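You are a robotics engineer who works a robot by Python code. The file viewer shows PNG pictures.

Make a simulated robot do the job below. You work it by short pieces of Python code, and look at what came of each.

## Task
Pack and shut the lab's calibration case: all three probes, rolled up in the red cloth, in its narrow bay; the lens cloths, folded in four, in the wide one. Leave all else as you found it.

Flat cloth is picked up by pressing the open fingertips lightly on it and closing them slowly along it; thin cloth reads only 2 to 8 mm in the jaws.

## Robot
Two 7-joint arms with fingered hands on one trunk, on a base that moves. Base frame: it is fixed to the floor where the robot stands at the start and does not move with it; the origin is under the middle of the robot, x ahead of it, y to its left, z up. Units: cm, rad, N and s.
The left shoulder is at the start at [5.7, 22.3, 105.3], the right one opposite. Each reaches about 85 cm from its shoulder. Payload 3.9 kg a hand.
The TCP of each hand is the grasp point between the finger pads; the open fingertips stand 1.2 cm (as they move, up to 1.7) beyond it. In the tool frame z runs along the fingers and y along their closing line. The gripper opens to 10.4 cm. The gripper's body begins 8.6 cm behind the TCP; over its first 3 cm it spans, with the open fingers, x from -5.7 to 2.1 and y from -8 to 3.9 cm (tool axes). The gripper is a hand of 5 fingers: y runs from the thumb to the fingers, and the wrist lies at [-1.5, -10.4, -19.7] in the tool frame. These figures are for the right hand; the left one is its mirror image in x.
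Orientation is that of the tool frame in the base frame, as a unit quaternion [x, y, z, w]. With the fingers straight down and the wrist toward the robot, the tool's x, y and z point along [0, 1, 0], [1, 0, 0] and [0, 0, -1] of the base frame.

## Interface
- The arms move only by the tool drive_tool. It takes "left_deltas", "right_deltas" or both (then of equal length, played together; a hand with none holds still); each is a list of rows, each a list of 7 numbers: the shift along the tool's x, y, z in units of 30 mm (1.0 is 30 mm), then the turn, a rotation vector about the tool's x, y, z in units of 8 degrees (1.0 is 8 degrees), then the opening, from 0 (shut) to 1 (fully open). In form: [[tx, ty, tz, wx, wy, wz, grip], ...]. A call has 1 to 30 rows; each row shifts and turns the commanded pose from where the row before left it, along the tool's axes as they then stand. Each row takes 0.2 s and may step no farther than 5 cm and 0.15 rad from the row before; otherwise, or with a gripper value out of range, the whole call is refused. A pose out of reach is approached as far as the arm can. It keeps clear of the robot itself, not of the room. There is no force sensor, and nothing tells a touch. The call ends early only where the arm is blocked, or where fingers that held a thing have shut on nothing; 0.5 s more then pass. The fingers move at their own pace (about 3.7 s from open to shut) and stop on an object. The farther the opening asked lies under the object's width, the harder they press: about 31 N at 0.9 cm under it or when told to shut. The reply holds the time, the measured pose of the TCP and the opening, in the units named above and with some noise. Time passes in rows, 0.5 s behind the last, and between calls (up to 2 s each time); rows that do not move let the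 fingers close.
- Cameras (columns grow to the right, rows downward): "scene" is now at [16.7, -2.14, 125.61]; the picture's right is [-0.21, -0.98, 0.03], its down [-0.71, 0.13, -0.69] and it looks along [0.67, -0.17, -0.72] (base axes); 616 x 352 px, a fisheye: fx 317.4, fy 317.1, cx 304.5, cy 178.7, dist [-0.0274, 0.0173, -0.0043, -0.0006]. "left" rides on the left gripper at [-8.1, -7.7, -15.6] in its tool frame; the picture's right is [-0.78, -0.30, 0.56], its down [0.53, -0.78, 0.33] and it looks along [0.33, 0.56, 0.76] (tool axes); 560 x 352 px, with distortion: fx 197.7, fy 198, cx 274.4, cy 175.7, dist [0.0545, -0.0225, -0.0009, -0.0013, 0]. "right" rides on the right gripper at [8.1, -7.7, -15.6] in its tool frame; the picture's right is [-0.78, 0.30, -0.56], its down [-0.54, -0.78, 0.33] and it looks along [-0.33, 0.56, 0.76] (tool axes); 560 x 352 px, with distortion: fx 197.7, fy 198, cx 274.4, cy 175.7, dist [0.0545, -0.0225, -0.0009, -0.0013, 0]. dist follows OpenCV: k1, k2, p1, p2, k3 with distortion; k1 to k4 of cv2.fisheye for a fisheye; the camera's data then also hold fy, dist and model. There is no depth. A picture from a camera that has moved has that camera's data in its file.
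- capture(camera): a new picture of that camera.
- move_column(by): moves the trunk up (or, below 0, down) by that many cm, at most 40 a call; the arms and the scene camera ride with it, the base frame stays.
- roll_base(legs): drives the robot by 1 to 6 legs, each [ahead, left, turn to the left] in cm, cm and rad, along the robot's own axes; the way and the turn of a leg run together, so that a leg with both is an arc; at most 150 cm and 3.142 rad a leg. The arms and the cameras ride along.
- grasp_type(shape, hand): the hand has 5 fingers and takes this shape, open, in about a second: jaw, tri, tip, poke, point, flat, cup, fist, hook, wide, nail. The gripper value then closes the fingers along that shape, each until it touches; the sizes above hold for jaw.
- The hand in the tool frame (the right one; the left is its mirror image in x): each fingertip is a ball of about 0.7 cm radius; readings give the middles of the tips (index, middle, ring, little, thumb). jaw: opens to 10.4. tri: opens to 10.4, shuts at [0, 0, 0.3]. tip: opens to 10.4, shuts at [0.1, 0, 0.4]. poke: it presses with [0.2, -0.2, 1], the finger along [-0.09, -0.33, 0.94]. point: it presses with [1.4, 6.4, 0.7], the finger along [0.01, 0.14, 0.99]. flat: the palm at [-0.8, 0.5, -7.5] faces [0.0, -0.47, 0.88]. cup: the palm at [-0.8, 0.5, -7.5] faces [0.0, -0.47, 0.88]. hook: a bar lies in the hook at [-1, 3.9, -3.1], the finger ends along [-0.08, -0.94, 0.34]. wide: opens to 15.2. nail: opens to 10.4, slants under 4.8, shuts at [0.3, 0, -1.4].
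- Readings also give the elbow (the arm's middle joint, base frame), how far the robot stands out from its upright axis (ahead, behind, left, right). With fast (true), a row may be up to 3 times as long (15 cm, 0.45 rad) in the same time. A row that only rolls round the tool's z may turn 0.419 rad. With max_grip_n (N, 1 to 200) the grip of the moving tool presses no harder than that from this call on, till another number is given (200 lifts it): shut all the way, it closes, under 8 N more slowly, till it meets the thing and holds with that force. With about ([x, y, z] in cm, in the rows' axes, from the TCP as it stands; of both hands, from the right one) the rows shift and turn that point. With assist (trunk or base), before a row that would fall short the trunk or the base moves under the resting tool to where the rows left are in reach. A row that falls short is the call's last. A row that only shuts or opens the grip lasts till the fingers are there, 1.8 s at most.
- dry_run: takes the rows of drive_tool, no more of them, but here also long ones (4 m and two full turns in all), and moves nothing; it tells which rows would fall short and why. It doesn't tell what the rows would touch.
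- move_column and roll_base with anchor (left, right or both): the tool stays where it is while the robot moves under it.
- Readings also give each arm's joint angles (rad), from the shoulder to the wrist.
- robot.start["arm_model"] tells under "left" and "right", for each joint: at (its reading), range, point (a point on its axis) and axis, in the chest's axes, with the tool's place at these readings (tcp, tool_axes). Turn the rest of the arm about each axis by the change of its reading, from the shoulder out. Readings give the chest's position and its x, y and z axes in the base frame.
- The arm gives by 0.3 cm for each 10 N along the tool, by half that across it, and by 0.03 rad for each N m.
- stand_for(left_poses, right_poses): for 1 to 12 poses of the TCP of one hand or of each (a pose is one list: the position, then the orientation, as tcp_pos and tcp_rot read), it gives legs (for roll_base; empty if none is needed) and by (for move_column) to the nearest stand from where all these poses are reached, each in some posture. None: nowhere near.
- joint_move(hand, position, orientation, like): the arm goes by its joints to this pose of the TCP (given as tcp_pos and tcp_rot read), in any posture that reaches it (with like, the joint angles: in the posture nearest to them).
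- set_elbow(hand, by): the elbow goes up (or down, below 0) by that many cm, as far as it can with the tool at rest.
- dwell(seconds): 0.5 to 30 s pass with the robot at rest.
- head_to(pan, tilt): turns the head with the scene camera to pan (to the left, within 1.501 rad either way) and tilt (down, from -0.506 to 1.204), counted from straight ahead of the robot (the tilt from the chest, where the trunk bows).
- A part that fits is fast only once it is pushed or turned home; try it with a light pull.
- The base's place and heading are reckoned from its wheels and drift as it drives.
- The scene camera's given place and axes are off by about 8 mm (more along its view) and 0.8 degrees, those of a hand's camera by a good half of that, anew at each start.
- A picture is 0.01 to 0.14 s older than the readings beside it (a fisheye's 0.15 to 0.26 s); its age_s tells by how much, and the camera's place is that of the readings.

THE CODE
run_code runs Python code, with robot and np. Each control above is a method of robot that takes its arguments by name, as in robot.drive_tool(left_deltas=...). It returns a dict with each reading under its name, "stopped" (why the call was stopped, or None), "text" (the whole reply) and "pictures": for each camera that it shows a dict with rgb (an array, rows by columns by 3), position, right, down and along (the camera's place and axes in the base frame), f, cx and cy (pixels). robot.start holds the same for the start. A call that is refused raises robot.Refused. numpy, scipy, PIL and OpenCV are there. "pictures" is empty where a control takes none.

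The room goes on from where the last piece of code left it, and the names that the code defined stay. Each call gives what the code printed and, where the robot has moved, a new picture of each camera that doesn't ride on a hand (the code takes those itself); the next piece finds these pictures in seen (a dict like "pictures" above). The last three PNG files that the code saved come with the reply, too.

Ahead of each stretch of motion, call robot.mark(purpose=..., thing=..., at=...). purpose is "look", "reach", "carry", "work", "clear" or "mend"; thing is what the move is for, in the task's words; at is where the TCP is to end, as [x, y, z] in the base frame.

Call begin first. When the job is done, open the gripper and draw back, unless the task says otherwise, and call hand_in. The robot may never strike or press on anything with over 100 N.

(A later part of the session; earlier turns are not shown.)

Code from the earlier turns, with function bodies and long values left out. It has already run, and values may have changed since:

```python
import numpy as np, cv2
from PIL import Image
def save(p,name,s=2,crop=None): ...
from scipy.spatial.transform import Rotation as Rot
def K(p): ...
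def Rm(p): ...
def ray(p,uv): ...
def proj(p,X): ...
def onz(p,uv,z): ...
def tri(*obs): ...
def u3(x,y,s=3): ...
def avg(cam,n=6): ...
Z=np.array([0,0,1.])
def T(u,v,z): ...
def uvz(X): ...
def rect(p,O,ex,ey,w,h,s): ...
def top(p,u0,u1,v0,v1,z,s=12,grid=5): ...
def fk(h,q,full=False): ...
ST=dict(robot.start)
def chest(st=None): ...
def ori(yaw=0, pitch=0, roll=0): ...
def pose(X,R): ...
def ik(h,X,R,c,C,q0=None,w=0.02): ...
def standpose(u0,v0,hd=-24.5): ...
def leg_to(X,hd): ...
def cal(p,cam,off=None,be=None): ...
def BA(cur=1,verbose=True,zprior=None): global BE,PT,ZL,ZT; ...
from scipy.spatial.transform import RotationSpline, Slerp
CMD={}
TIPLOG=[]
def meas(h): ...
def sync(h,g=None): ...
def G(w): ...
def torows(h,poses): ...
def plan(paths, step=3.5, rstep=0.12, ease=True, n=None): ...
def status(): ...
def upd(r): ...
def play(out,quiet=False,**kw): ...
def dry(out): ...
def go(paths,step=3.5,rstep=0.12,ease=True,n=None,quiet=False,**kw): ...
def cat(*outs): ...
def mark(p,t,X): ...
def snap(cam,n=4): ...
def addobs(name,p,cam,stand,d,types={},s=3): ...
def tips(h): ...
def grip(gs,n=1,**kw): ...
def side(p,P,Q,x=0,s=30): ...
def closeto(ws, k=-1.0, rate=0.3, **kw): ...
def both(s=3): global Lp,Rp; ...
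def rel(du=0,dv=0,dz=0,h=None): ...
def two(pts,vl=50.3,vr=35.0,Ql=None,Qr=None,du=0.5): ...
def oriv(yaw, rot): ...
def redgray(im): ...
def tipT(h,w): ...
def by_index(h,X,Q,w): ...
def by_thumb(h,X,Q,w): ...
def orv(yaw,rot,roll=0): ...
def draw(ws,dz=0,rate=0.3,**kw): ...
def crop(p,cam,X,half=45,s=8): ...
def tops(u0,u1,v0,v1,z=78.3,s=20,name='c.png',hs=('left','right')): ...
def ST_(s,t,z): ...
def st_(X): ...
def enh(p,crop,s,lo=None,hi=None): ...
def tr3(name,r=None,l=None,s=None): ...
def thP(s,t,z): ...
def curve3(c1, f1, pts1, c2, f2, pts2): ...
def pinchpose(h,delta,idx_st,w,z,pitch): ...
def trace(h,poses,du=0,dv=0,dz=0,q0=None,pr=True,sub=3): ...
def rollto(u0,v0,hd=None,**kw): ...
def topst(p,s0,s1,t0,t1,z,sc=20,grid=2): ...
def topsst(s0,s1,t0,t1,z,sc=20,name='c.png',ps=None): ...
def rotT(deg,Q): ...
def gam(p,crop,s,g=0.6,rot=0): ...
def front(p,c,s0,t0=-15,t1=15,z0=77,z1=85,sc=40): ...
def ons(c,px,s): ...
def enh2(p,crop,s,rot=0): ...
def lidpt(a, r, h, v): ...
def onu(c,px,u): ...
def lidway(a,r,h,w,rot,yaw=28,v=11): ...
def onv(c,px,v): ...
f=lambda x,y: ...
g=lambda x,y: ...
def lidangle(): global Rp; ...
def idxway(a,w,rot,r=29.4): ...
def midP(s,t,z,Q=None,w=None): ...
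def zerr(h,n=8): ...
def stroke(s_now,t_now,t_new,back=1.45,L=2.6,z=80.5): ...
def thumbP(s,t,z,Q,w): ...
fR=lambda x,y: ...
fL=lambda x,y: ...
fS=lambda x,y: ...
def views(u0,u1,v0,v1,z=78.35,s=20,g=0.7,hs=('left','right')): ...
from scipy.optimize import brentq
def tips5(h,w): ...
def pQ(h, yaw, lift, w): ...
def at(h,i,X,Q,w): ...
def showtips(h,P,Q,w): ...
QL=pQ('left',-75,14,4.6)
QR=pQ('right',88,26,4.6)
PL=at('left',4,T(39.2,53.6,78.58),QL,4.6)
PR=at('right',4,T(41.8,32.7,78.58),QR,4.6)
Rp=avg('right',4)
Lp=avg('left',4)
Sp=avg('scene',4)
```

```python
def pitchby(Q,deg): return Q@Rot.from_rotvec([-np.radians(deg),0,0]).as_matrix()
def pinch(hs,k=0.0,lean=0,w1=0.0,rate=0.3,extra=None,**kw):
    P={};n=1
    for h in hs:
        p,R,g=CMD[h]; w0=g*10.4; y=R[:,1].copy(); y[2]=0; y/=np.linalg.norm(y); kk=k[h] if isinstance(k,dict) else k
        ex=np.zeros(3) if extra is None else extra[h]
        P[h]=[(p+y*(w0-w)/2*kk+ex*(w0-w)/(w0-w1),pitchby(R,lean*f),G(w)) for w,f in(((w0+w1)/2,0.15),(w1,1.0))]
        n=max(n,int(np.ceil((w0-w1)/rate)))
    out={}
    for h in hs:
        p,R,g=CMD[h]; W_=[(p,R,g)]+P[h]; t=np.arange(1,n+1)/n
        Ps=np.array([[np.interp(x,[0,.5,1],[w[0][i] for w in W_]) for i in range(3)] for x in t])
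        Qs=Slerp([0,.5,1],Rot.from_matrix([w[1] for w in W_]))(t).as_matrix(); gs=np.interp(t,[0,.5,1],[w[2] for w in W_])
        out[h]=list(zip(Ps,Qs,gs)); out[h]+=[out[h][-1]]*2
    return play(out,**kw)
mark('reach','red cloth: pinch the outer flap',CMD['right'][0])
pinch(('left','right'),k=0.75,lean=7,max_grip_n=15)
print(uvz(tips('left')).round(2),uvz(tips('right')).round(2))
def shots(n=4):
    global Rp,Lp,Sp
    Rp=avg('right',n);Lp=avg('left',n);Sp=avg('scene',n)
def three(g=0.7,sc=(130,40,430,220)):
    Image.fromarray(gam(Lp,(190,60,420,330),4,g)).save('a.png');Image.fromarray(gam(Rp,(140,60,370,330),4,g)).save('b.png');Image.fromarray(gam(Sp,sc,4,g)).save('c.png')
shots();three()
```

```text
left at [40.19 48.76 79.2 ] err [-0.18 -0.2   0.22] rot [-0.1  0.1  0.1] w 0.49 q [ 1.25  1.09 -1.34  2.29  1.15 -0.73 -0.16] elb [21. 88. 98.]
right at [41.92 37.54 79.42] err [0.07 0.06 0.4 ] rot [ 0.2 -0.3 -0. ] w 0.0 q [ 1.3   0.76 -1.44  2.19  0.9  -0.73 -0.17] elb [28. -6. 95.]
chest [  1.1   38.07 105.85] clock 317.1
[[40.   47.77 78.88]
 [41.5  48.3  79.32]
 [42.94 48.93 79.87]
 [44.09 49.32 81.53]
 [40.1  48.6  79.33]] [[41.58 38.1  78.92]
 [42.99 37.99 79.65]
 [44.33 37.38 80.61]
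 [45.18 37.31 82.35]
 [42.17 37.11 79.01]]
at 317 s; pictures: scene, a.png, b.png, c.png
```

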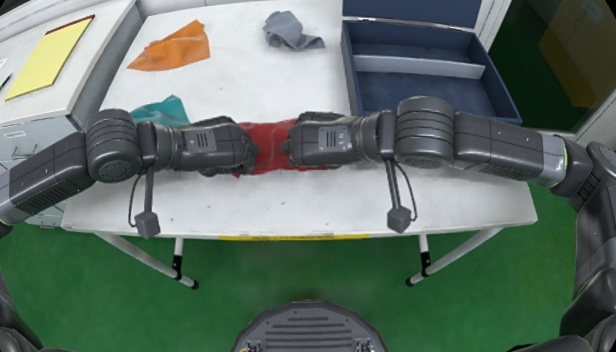

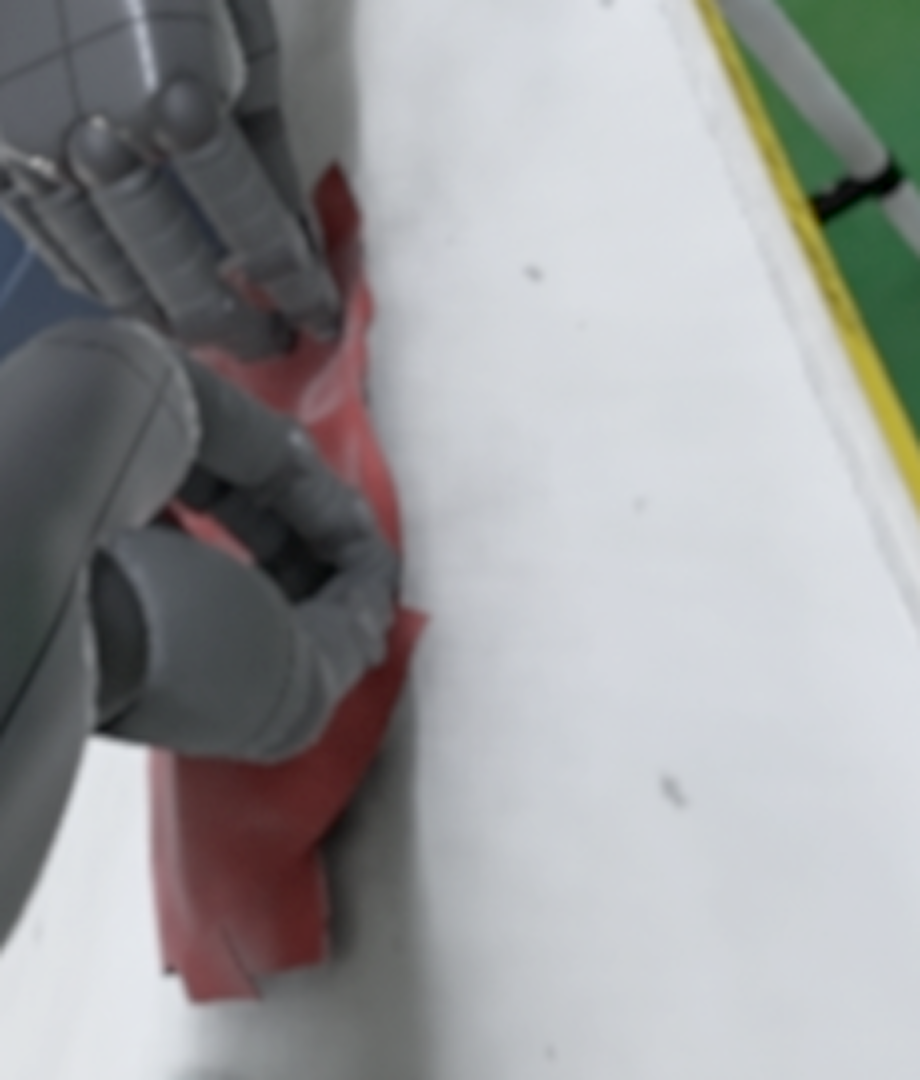

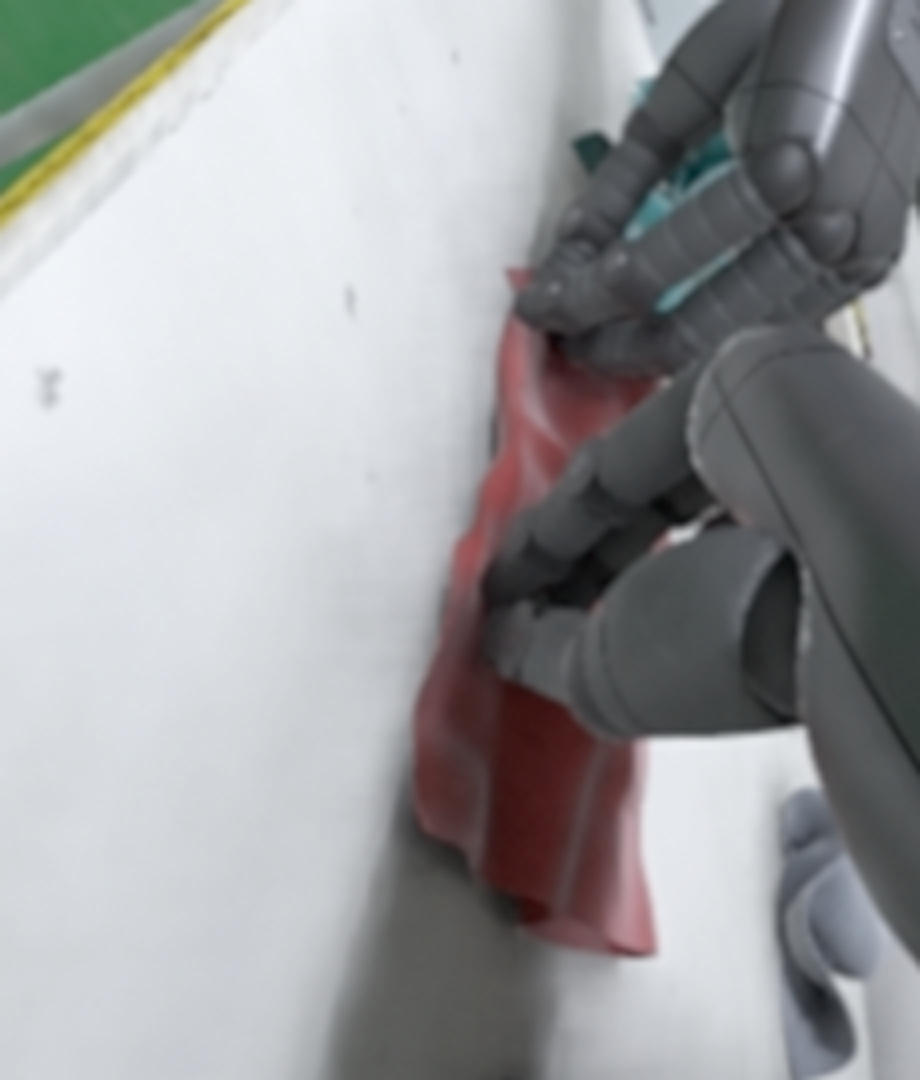

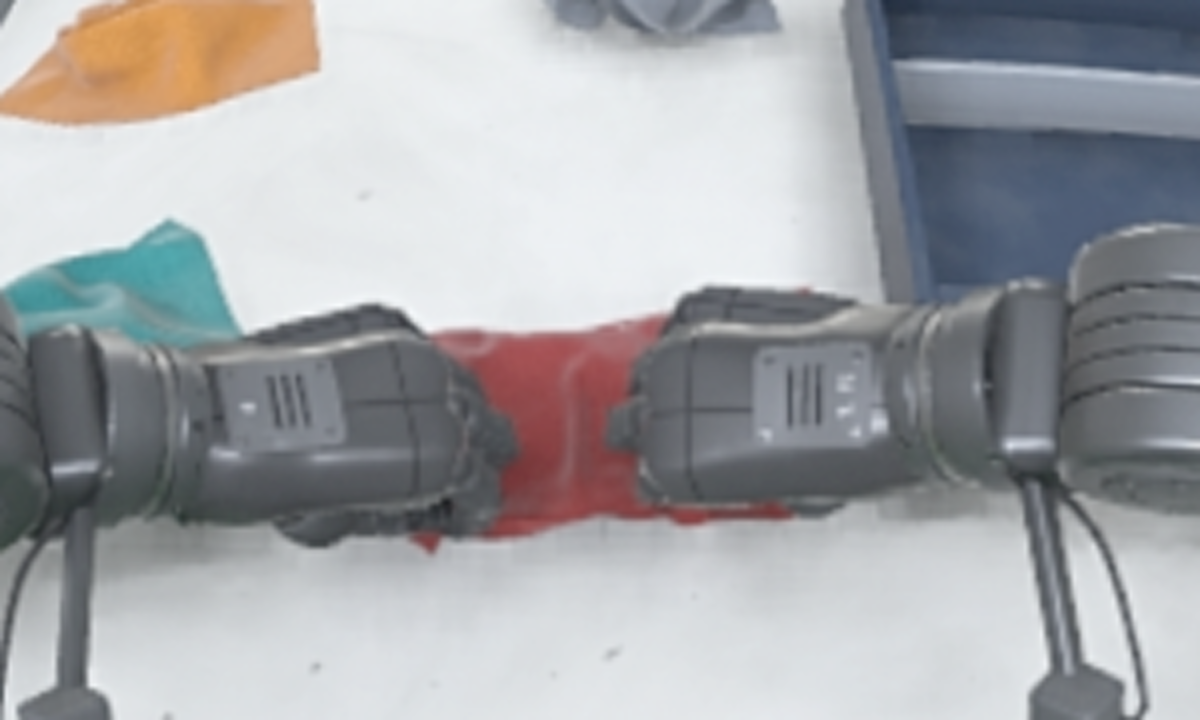

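```python
Lp=avg('left',10);Rp=avg('right',10)
Image.fromarray(gam(Lp,(235,165,315,265),10,0.5)).save('a.png');Image.fromarray(gam(Rp,(245,105,325,185),12,0.5)).save('b.png');Image.fromarray(gam(Rp,(230,180,320,305),8,0.5)).save('c.png')
```

```text
at 317 s; pictures: a.png, b.png, c.png
```

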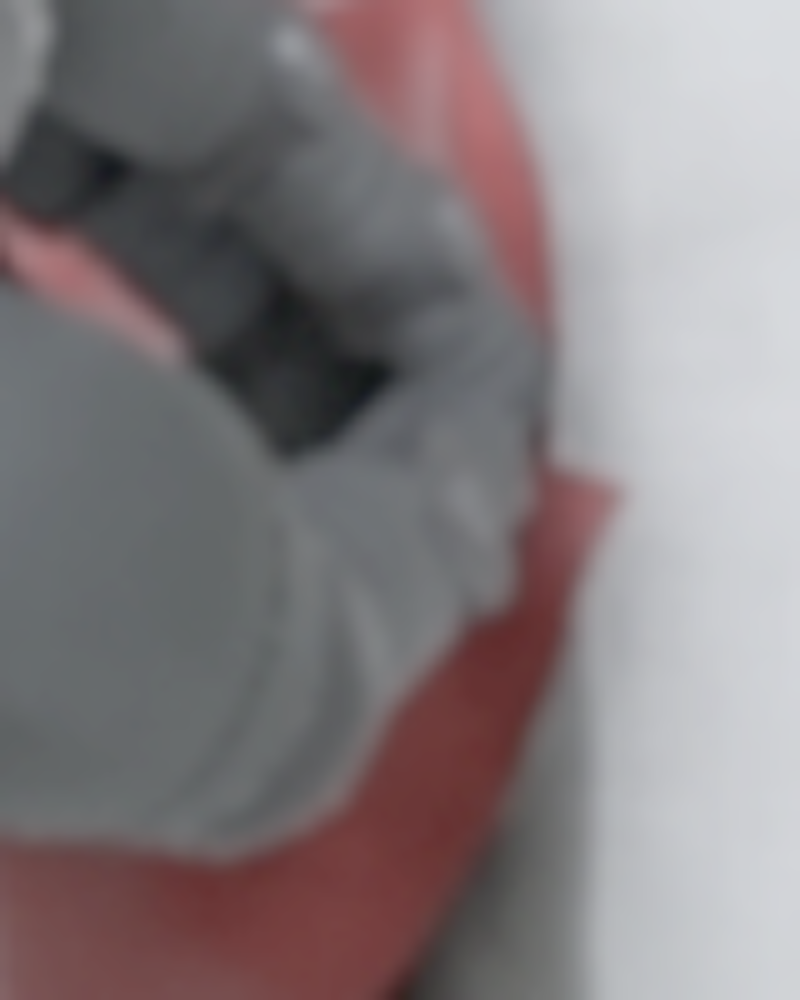

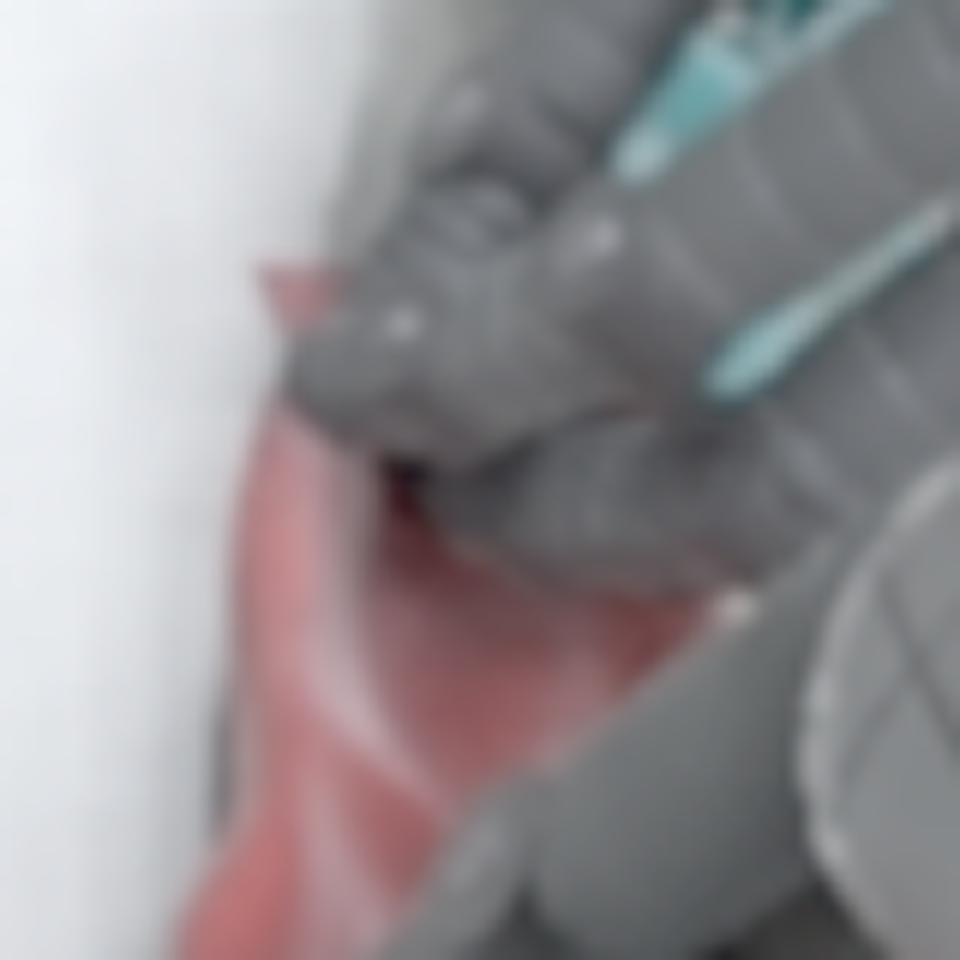

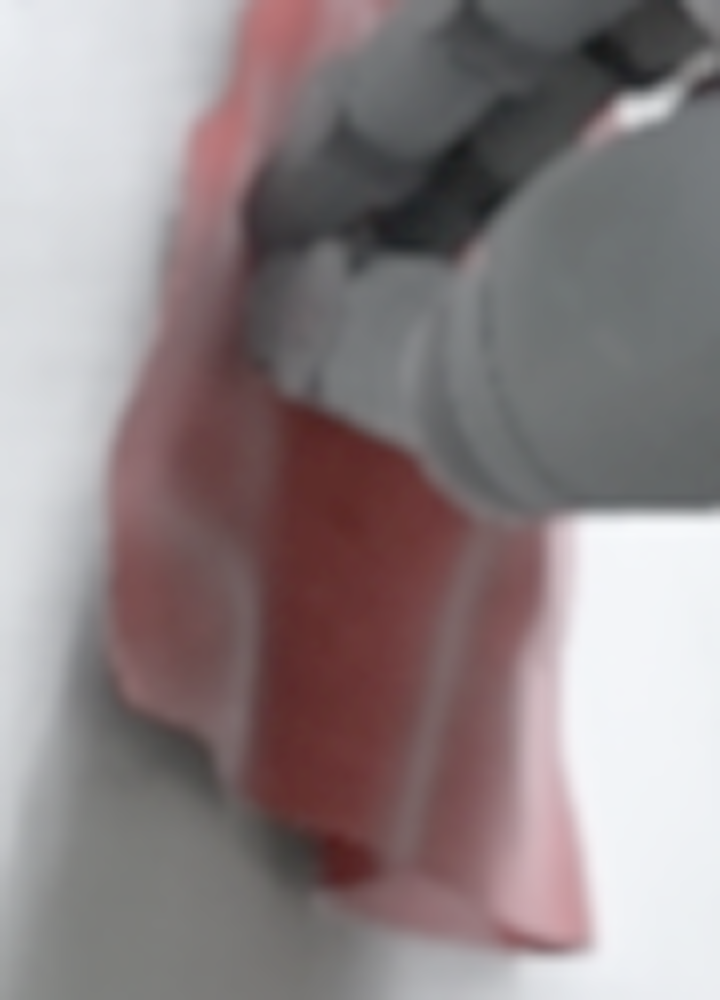

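```python
QL2=pitchby(pQ('left',-75,4,4.6),-1);QR2=pQ('right',80,8,0.0)
PL2=at('left',0,T(36.2,47.9,78.6),QL2,4.6);PR2=at('right',0,T(35.9,37.9,78.55),QR2,0.0)
QLm=pQ('left',-75,8,2.3);PLm=at('left',0,T(38.2,48.0,78.55),QLm,2.3)
QRm=pQ('right',85,20,0.0);PRm=at('right',0,T(38.8,38.0,78.55),QRm,0.0)
showtips('left',PL2,QL2,4.6);showtips('right',PR2,QR2,0)
mark('mend','red cloth: draw the outer flap out',PR2)
go({'left':[(PLm,QLm,G(2.3)),(PL2,QL2,G(4.6))],'right':[(PRm,QRm,None),(PR2,QR2,None)]},n=12,ease=False)
print(uvz(tips('left')).round(2),uvz(tips('right')).round(2))
go({'left':[(PL2+T(0.5,1.5,3),pQ('left',-62,2,5),G(5))],'right':[(PR2+T(0.5,-2,3),pQ('right',66,2,5),G(5))]},n=8)
shots();views(30,54,28,60,s=30)
```

```text
left [35.97 50.95 79.01] [[36.2, 47.9, 78.6], [37.8, 48.3, 78.7], [39.4, 48.7, 79.2], [40.8, 48.8, 80.5], [35.2, 53.9, 78.7]]
right [36.3  37.06 78.93] [[35.9, 37.9, 78.6], [37.6, 37.6, 78.8], [39.1, 37.3, 79.4], [40.4, 37.1, 80.8], [36.2, 36.3, 78.6]]
left at [35.99 50.73 79.24] err [ 0.02 -0.22  0.23] rot [-0.1  0.  -0.1] w 4.82 q [ 1.31  1.11 -1.34  2.33  1.34 -0.93 -0.13] elb [21. 89. 99.]
right at [36.58 37.08 79.32] err [0.28 0.02 0.39] rot [ 0.2 -0.5  0.1] w 0.0 q [ 1.29  0.75 -1.38  2.27  1.03 -0.91  0.09] elb [28. -5. 95.]
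chest [  1.16  38.07 105.84] clock 320.0
[[36.17 47.69 78.8 ]
 [37.86 48.16 78.97]
 [39.44 48.53 79.5 ]
 [40.81 48.83 80.81]
 [35.09 53.99 78.85]] [[36.36 37.63 78.83]
 [37.85 37.31 79.02]
 [39.22 36.55 79.68]
 [40.52 36.35 81.1 ]
 [36.86 36.81 79.05]]
left at [36.43 52.34 82.1 ] err [-0.04 -0.11  0.09] rot [0.2 0.1 0. ] w 4.86 q [ 1.34  1.17 -1.28  2.39  1.3  -0.98  0.14] elb [ 19.  90. 100.]
right at [36.82 35.08 81.96] err [0.02 0.02 0.03] rot [0.3 0.2 0.1] w 4.67 q [ 1.37  0.73 -1.31  2.29  1.11 -1.13  0.37] elb [29. -5. 96.]
chest [  1.19  38.07 105.84] clock 322.1
at 322 s; pictures: scene, a.png, b.png, c.png
```

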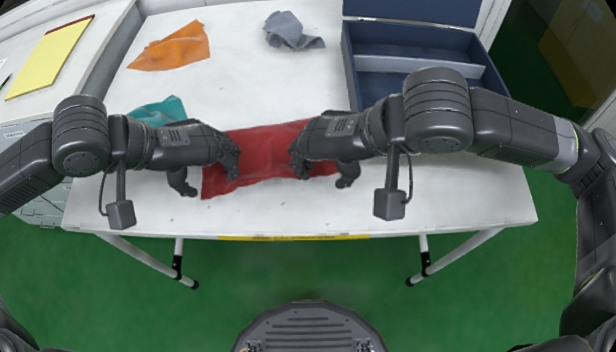

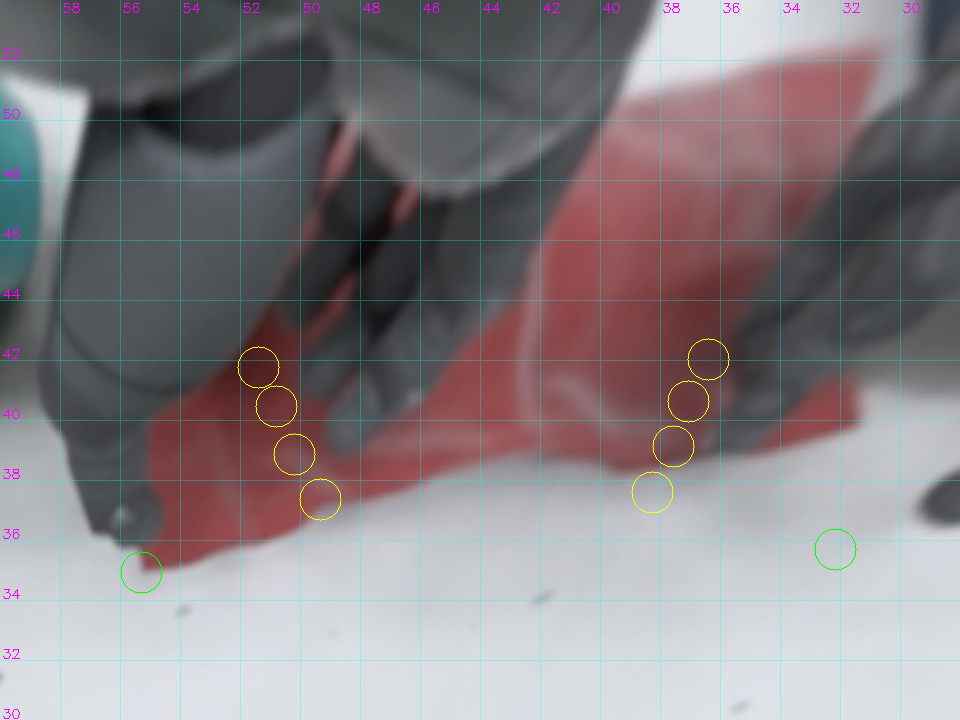

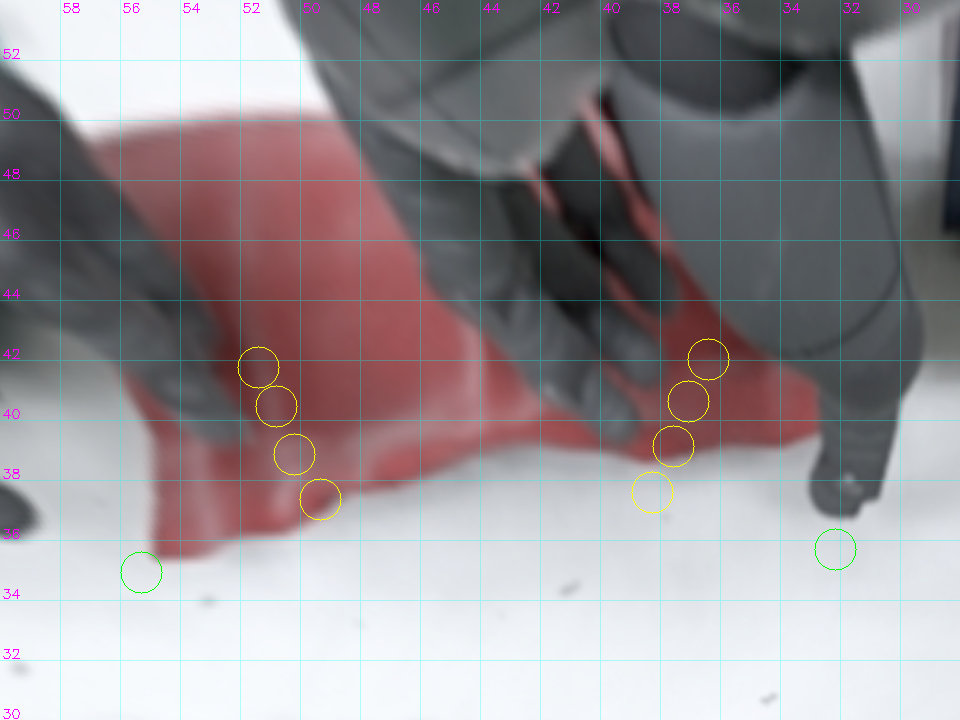

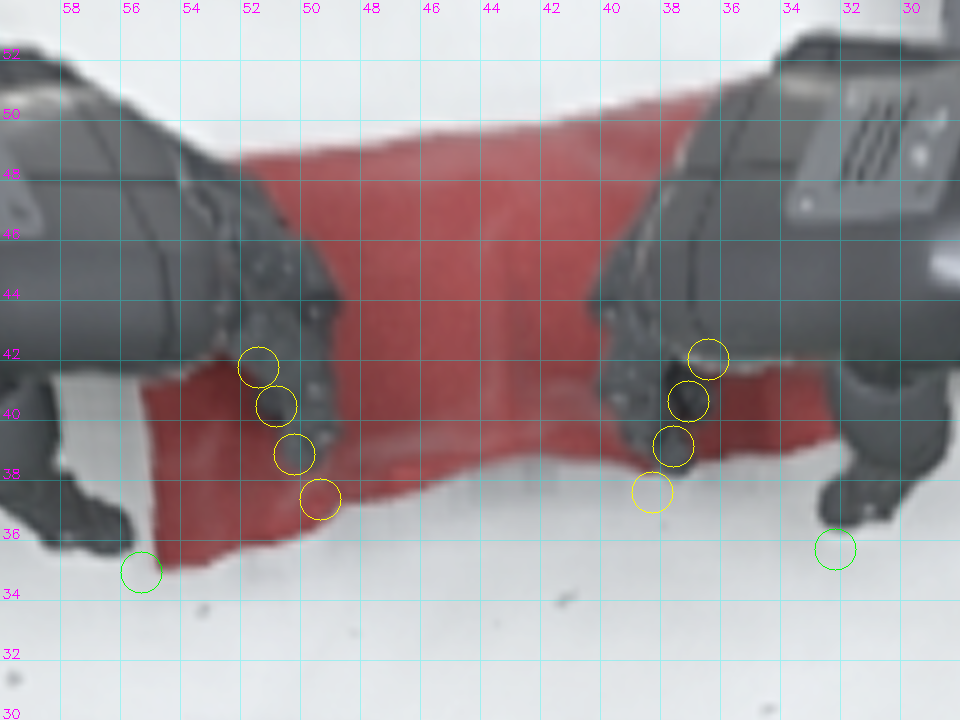

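```python
shots(8)
Image.fromarray(gam(Lp,(200,70,370,320),4.5,0.6)).save('a.png');Image.fromarray(gam(Rp,(190,70,380,320),4.5,0.6)).save('b.png');Image.fromarray(gam(Sp,(170,100,380,220),6,0.6)).save('c.png')
```

```text
at 322 s; pictures: a.png, b.png, c.png
```

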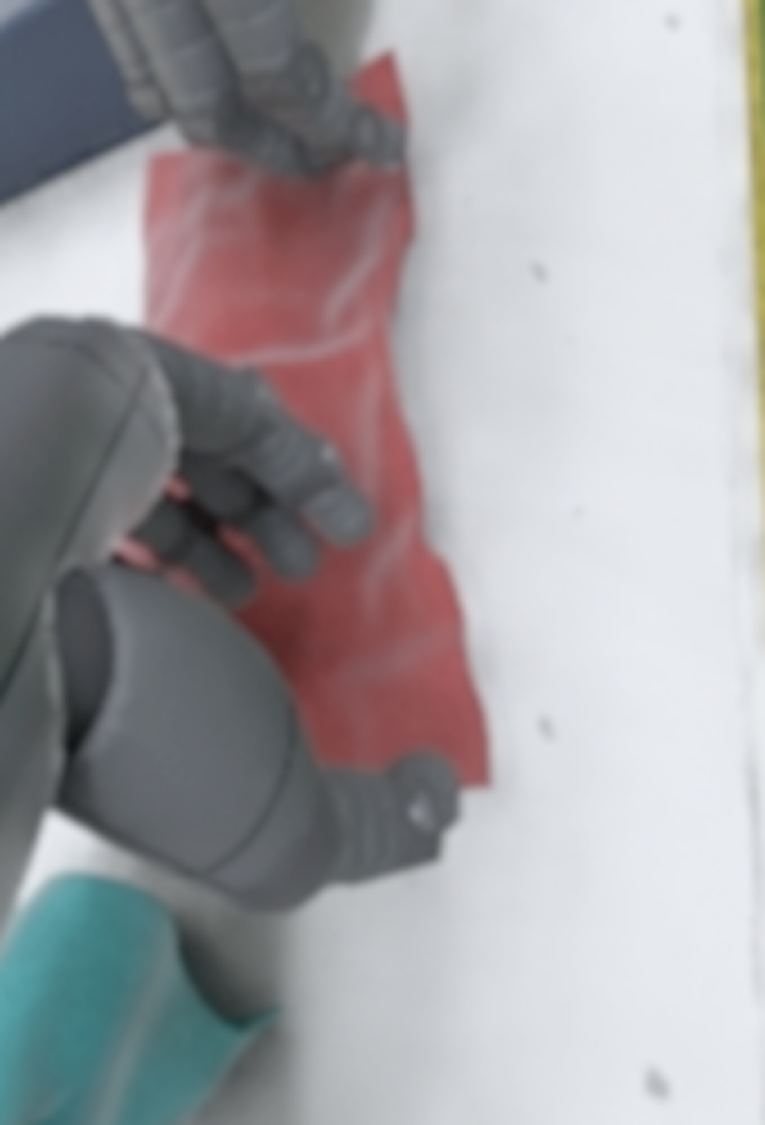

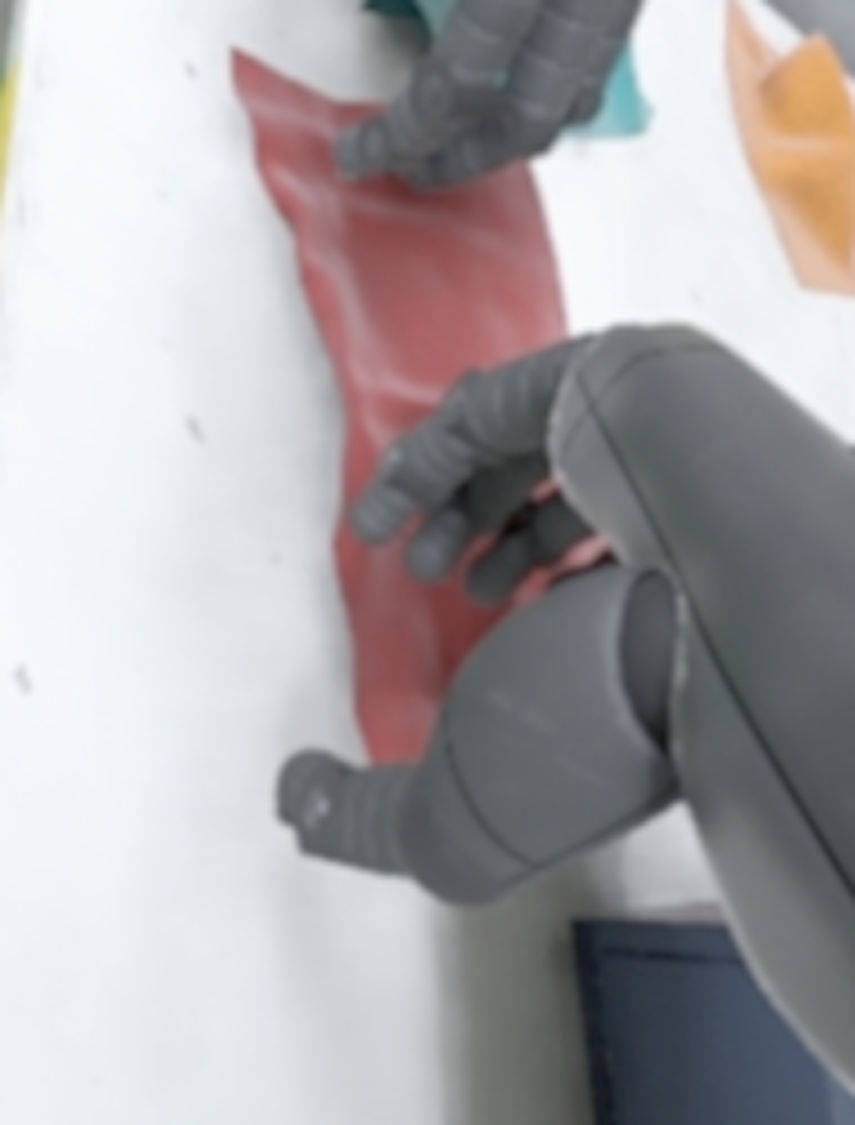

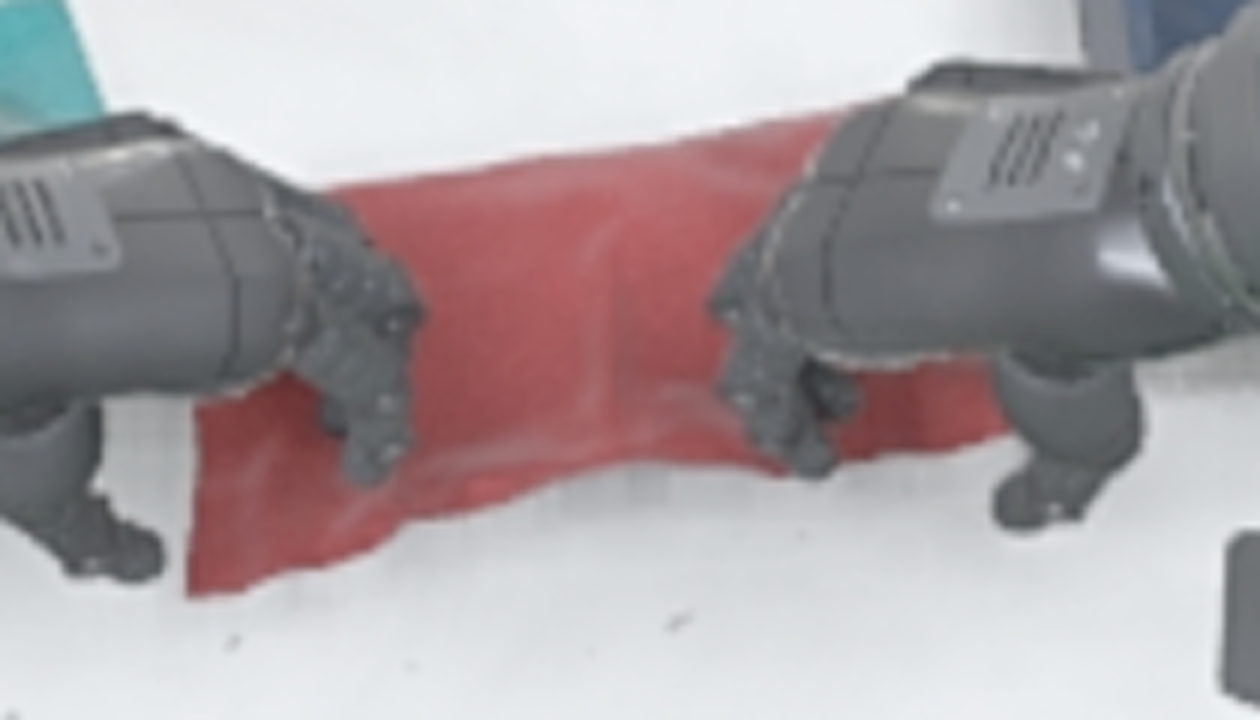

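```python
W0=5.0
QL=pitchby(pQ('left',-64,8,W0),1.0);QR=pitchby(pQ('right',86,14,W0),1.2)
PL=at('left',4,T(36.3,54.1,78.58),QL,W0);PR=at('right',4,T(40.7,32.4,78.58),QR,W0)
showtips('left',PL,QL,W0);showtips('right',PR,QR,W0)
c_now,C_now=chest();print(trace('left',[(PL,QL)]))
mark('reach','red cloth: corners of the outer flap',PR)
go({'left':[(PL+T(0,0,1.8),QL,G(W0)),(PL,QL,None)],'right':[(PR+T(-0.3,0,2.2),QR,G(W0)),(PR,QR,None)]},step=1.5)
print(uvz(tips('left')).round(2),uvz(tips('right')).round(2))
shots();three()
```

```text
left [37.69 51.15 79.02] [[38.6, 48.0, 78.7], [40.1, 48.7, 78.9], [41.6, 49.4, 79.5], [42.8, 49.8, 81.0], [36.3, 54.1, 78.6]]
right [40.84 35.66 79.05] [[40.6, 38.9, 78.7], [42.2, 38.8, 79.1], [43.7, 38.7, 79.9], [44.8, 38.8, 81.4], [40.7, 32.4, 78.6]]
   left [38. 51. 79.] [ 1.26  1.12 -1.32  2.38  1.05 -0.92  0.16] err 0.00
(np.float64(0.0), np.float64(0.14))
left at [37.54 50.96 79.34] err [-0.15 -0.18  0.32] rot [0.3 0.  0.1] w 4.88 q [ 1.26  1.11 -1.32  2.39  1.06 -0.94  0.17] elb [20. 89. 98.]
right at [40.84 35.66 79.41] err [-0.    0.    0.36] rot [-0.1 -0.2 -0.1] w 4.98 q [ 1.36  0.73 -1.39  2.14  1.17 -0.93 -0.17] elb [29. -5. 96.]
chest [  1.03  38.04 105.89] clock 323.8
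[[38.37 47.92 79.  ]
 [39.89 48.73 79.24]
 [41.47 49.26 79.85]
 [42.65 49.81 81.22]
 [36.31 53.94 78.9 ]] [[40.57 38.92 79.08]
 [42.21 38.76 79.45]
 [43.63 38.76 80.3 ]
 [44.93 38.79 81.8 ]
 [40.88 32.32 78.95]]
at 324 s; pictures: scene, a.png, b.png, c.png
```

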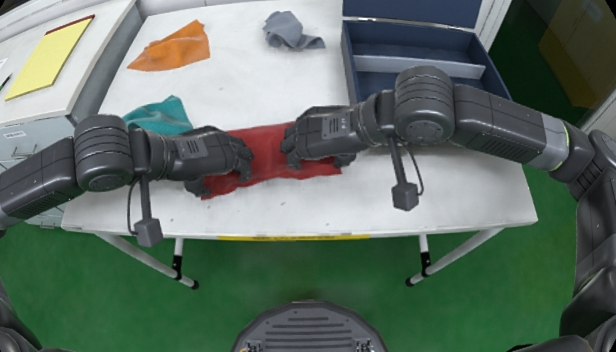

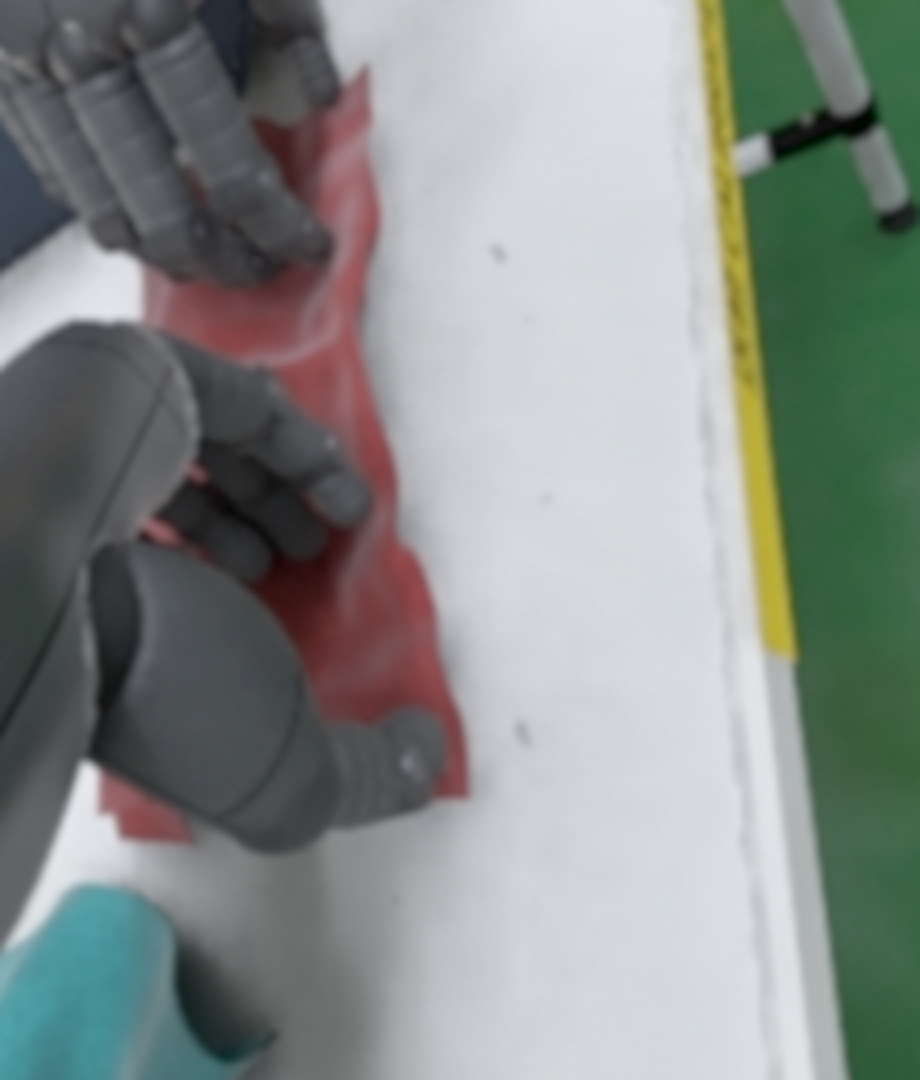

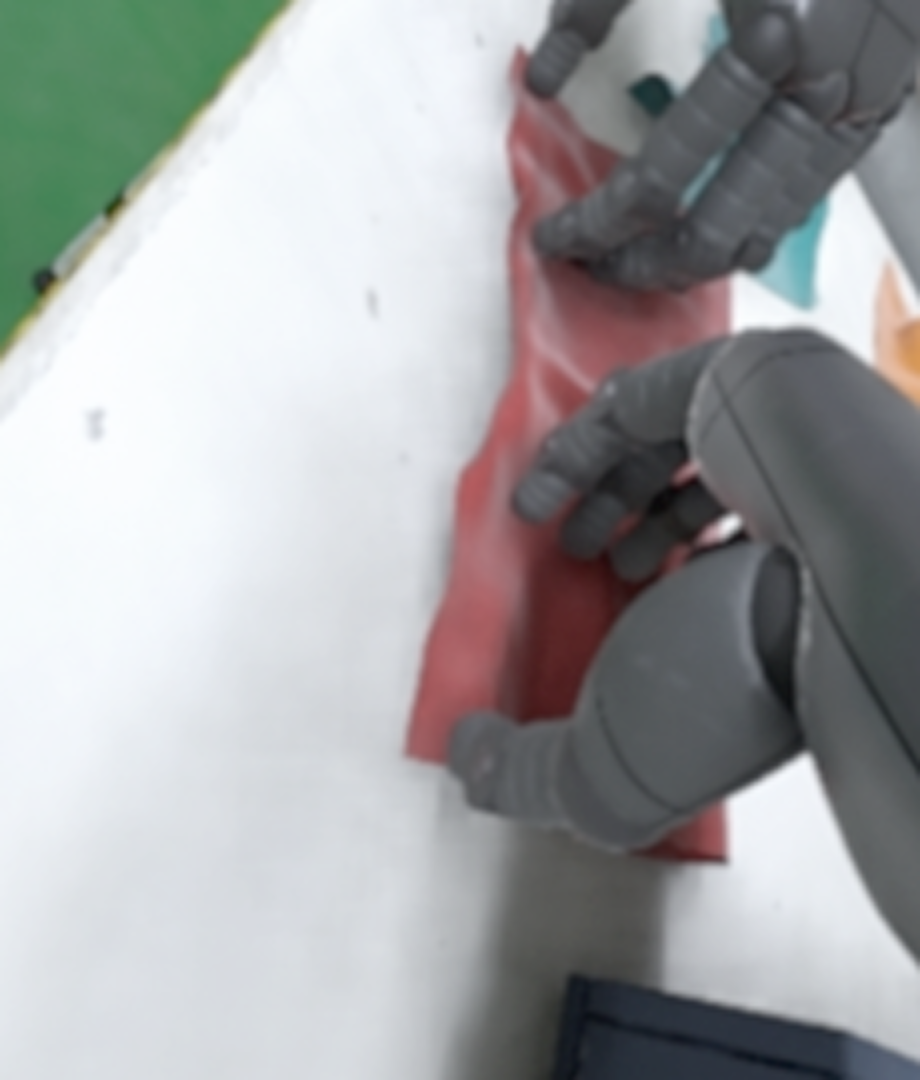

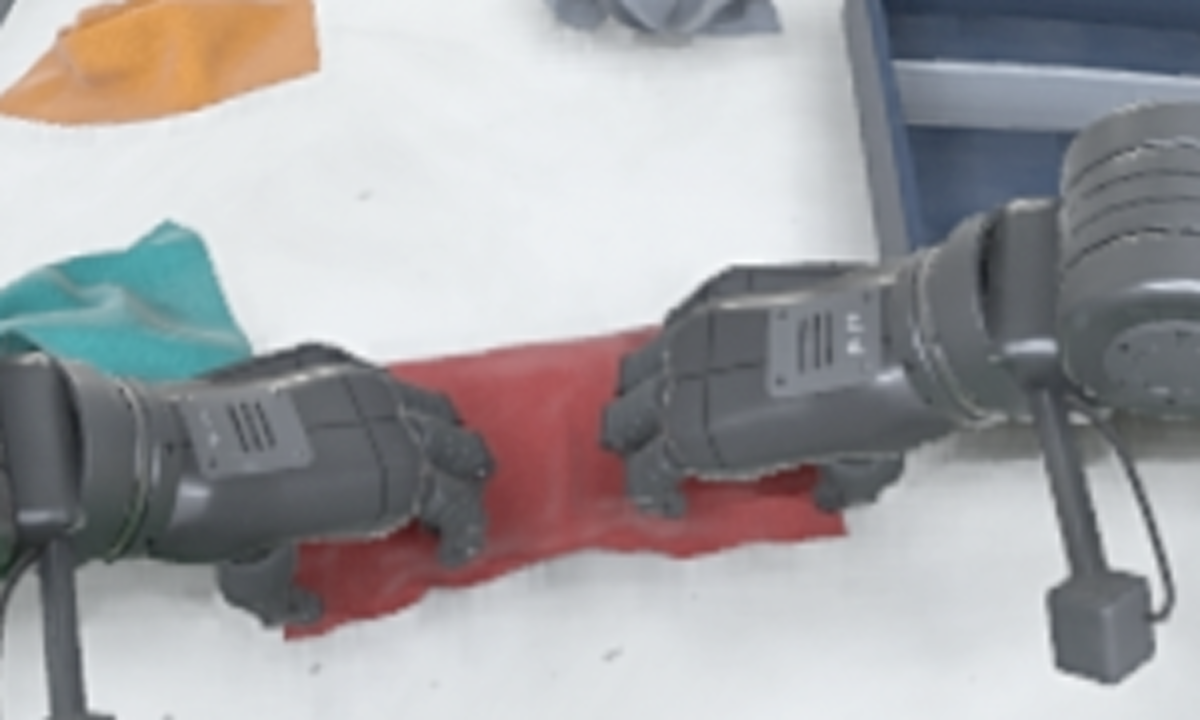

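```python
for h in('left','right'):
    pass
def pinch2(spec,w1,rate=0.25,hold=0,**kw):
    # spec: {hand:(k,dpitch,dz)}; k=+1 keeps the fingers still, -1 the thumb
    out={};n=max(int(np.ceil(abs(CMD[h][2]*10.4-w1)/rate)) for h in spec)
    for h,(k,dp,dz) in spec.items():
        p,R,g=CMD[h]; w0=g*10.4; y=R[:,1].copy(); y[2]=0; y/=np.linalg.norm(y); rows=[]
        for i in range(1,n+1):
            f=i/n; w=w0+(w1-w0)*f; e=min(1,3*f)
            rows.append((p+y*(w0-w)/2*k+Z*dz*e,pitchby(R,dp*e),G(w)))
        out[h]=rows+[rows[-1]]*hold
    return play(out,**kw)
pinch2({'left':(0.75,-0.7,-0.04),'right':(0.75,-1.0,-0.06)},2.2,max_grip_n=15)
print(uvz(tips('left')).round(2),uvz(tips('right')).round(2))
shots();three()
```

```text
left at [38.08 49.95 79.28] err [-0.07 -0.26  0.3 ] rot [-0.1 -0.  -0. ] w 2.11 q [ 1.3   1.07 -1.35  2.37  1.04 -0.95  0.2 ] elb [22. 88. 98.]
right at [40.97 36.84 79.25] err [0.06 0.14 0.26] rot [ 0.3 -0.   0.1] w 1.99 q [ 1.37  0.68 -1.39  2.12  1.14 -0.95 -0.14] elb [30. -4. 96.]
chest [  1.16  38.05 105.8 ] clock 329.9
[[38.45 48.12 78.87]
 [39.8  48.82 79.14]
 [41.37 49.58 79.74]
 [42.62 49.9  81.09]
 [37.4  51.37 79.06]] [[40.5  38.33 78.87]
 [42.21 38.38 79.33]
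 [43.68 37.87 79.96]
 [44.96 37.93 81.53]
 [40.82 35.68 79.11]]
at 330 s; pictures: scene, a.png, b.png, c.png
```

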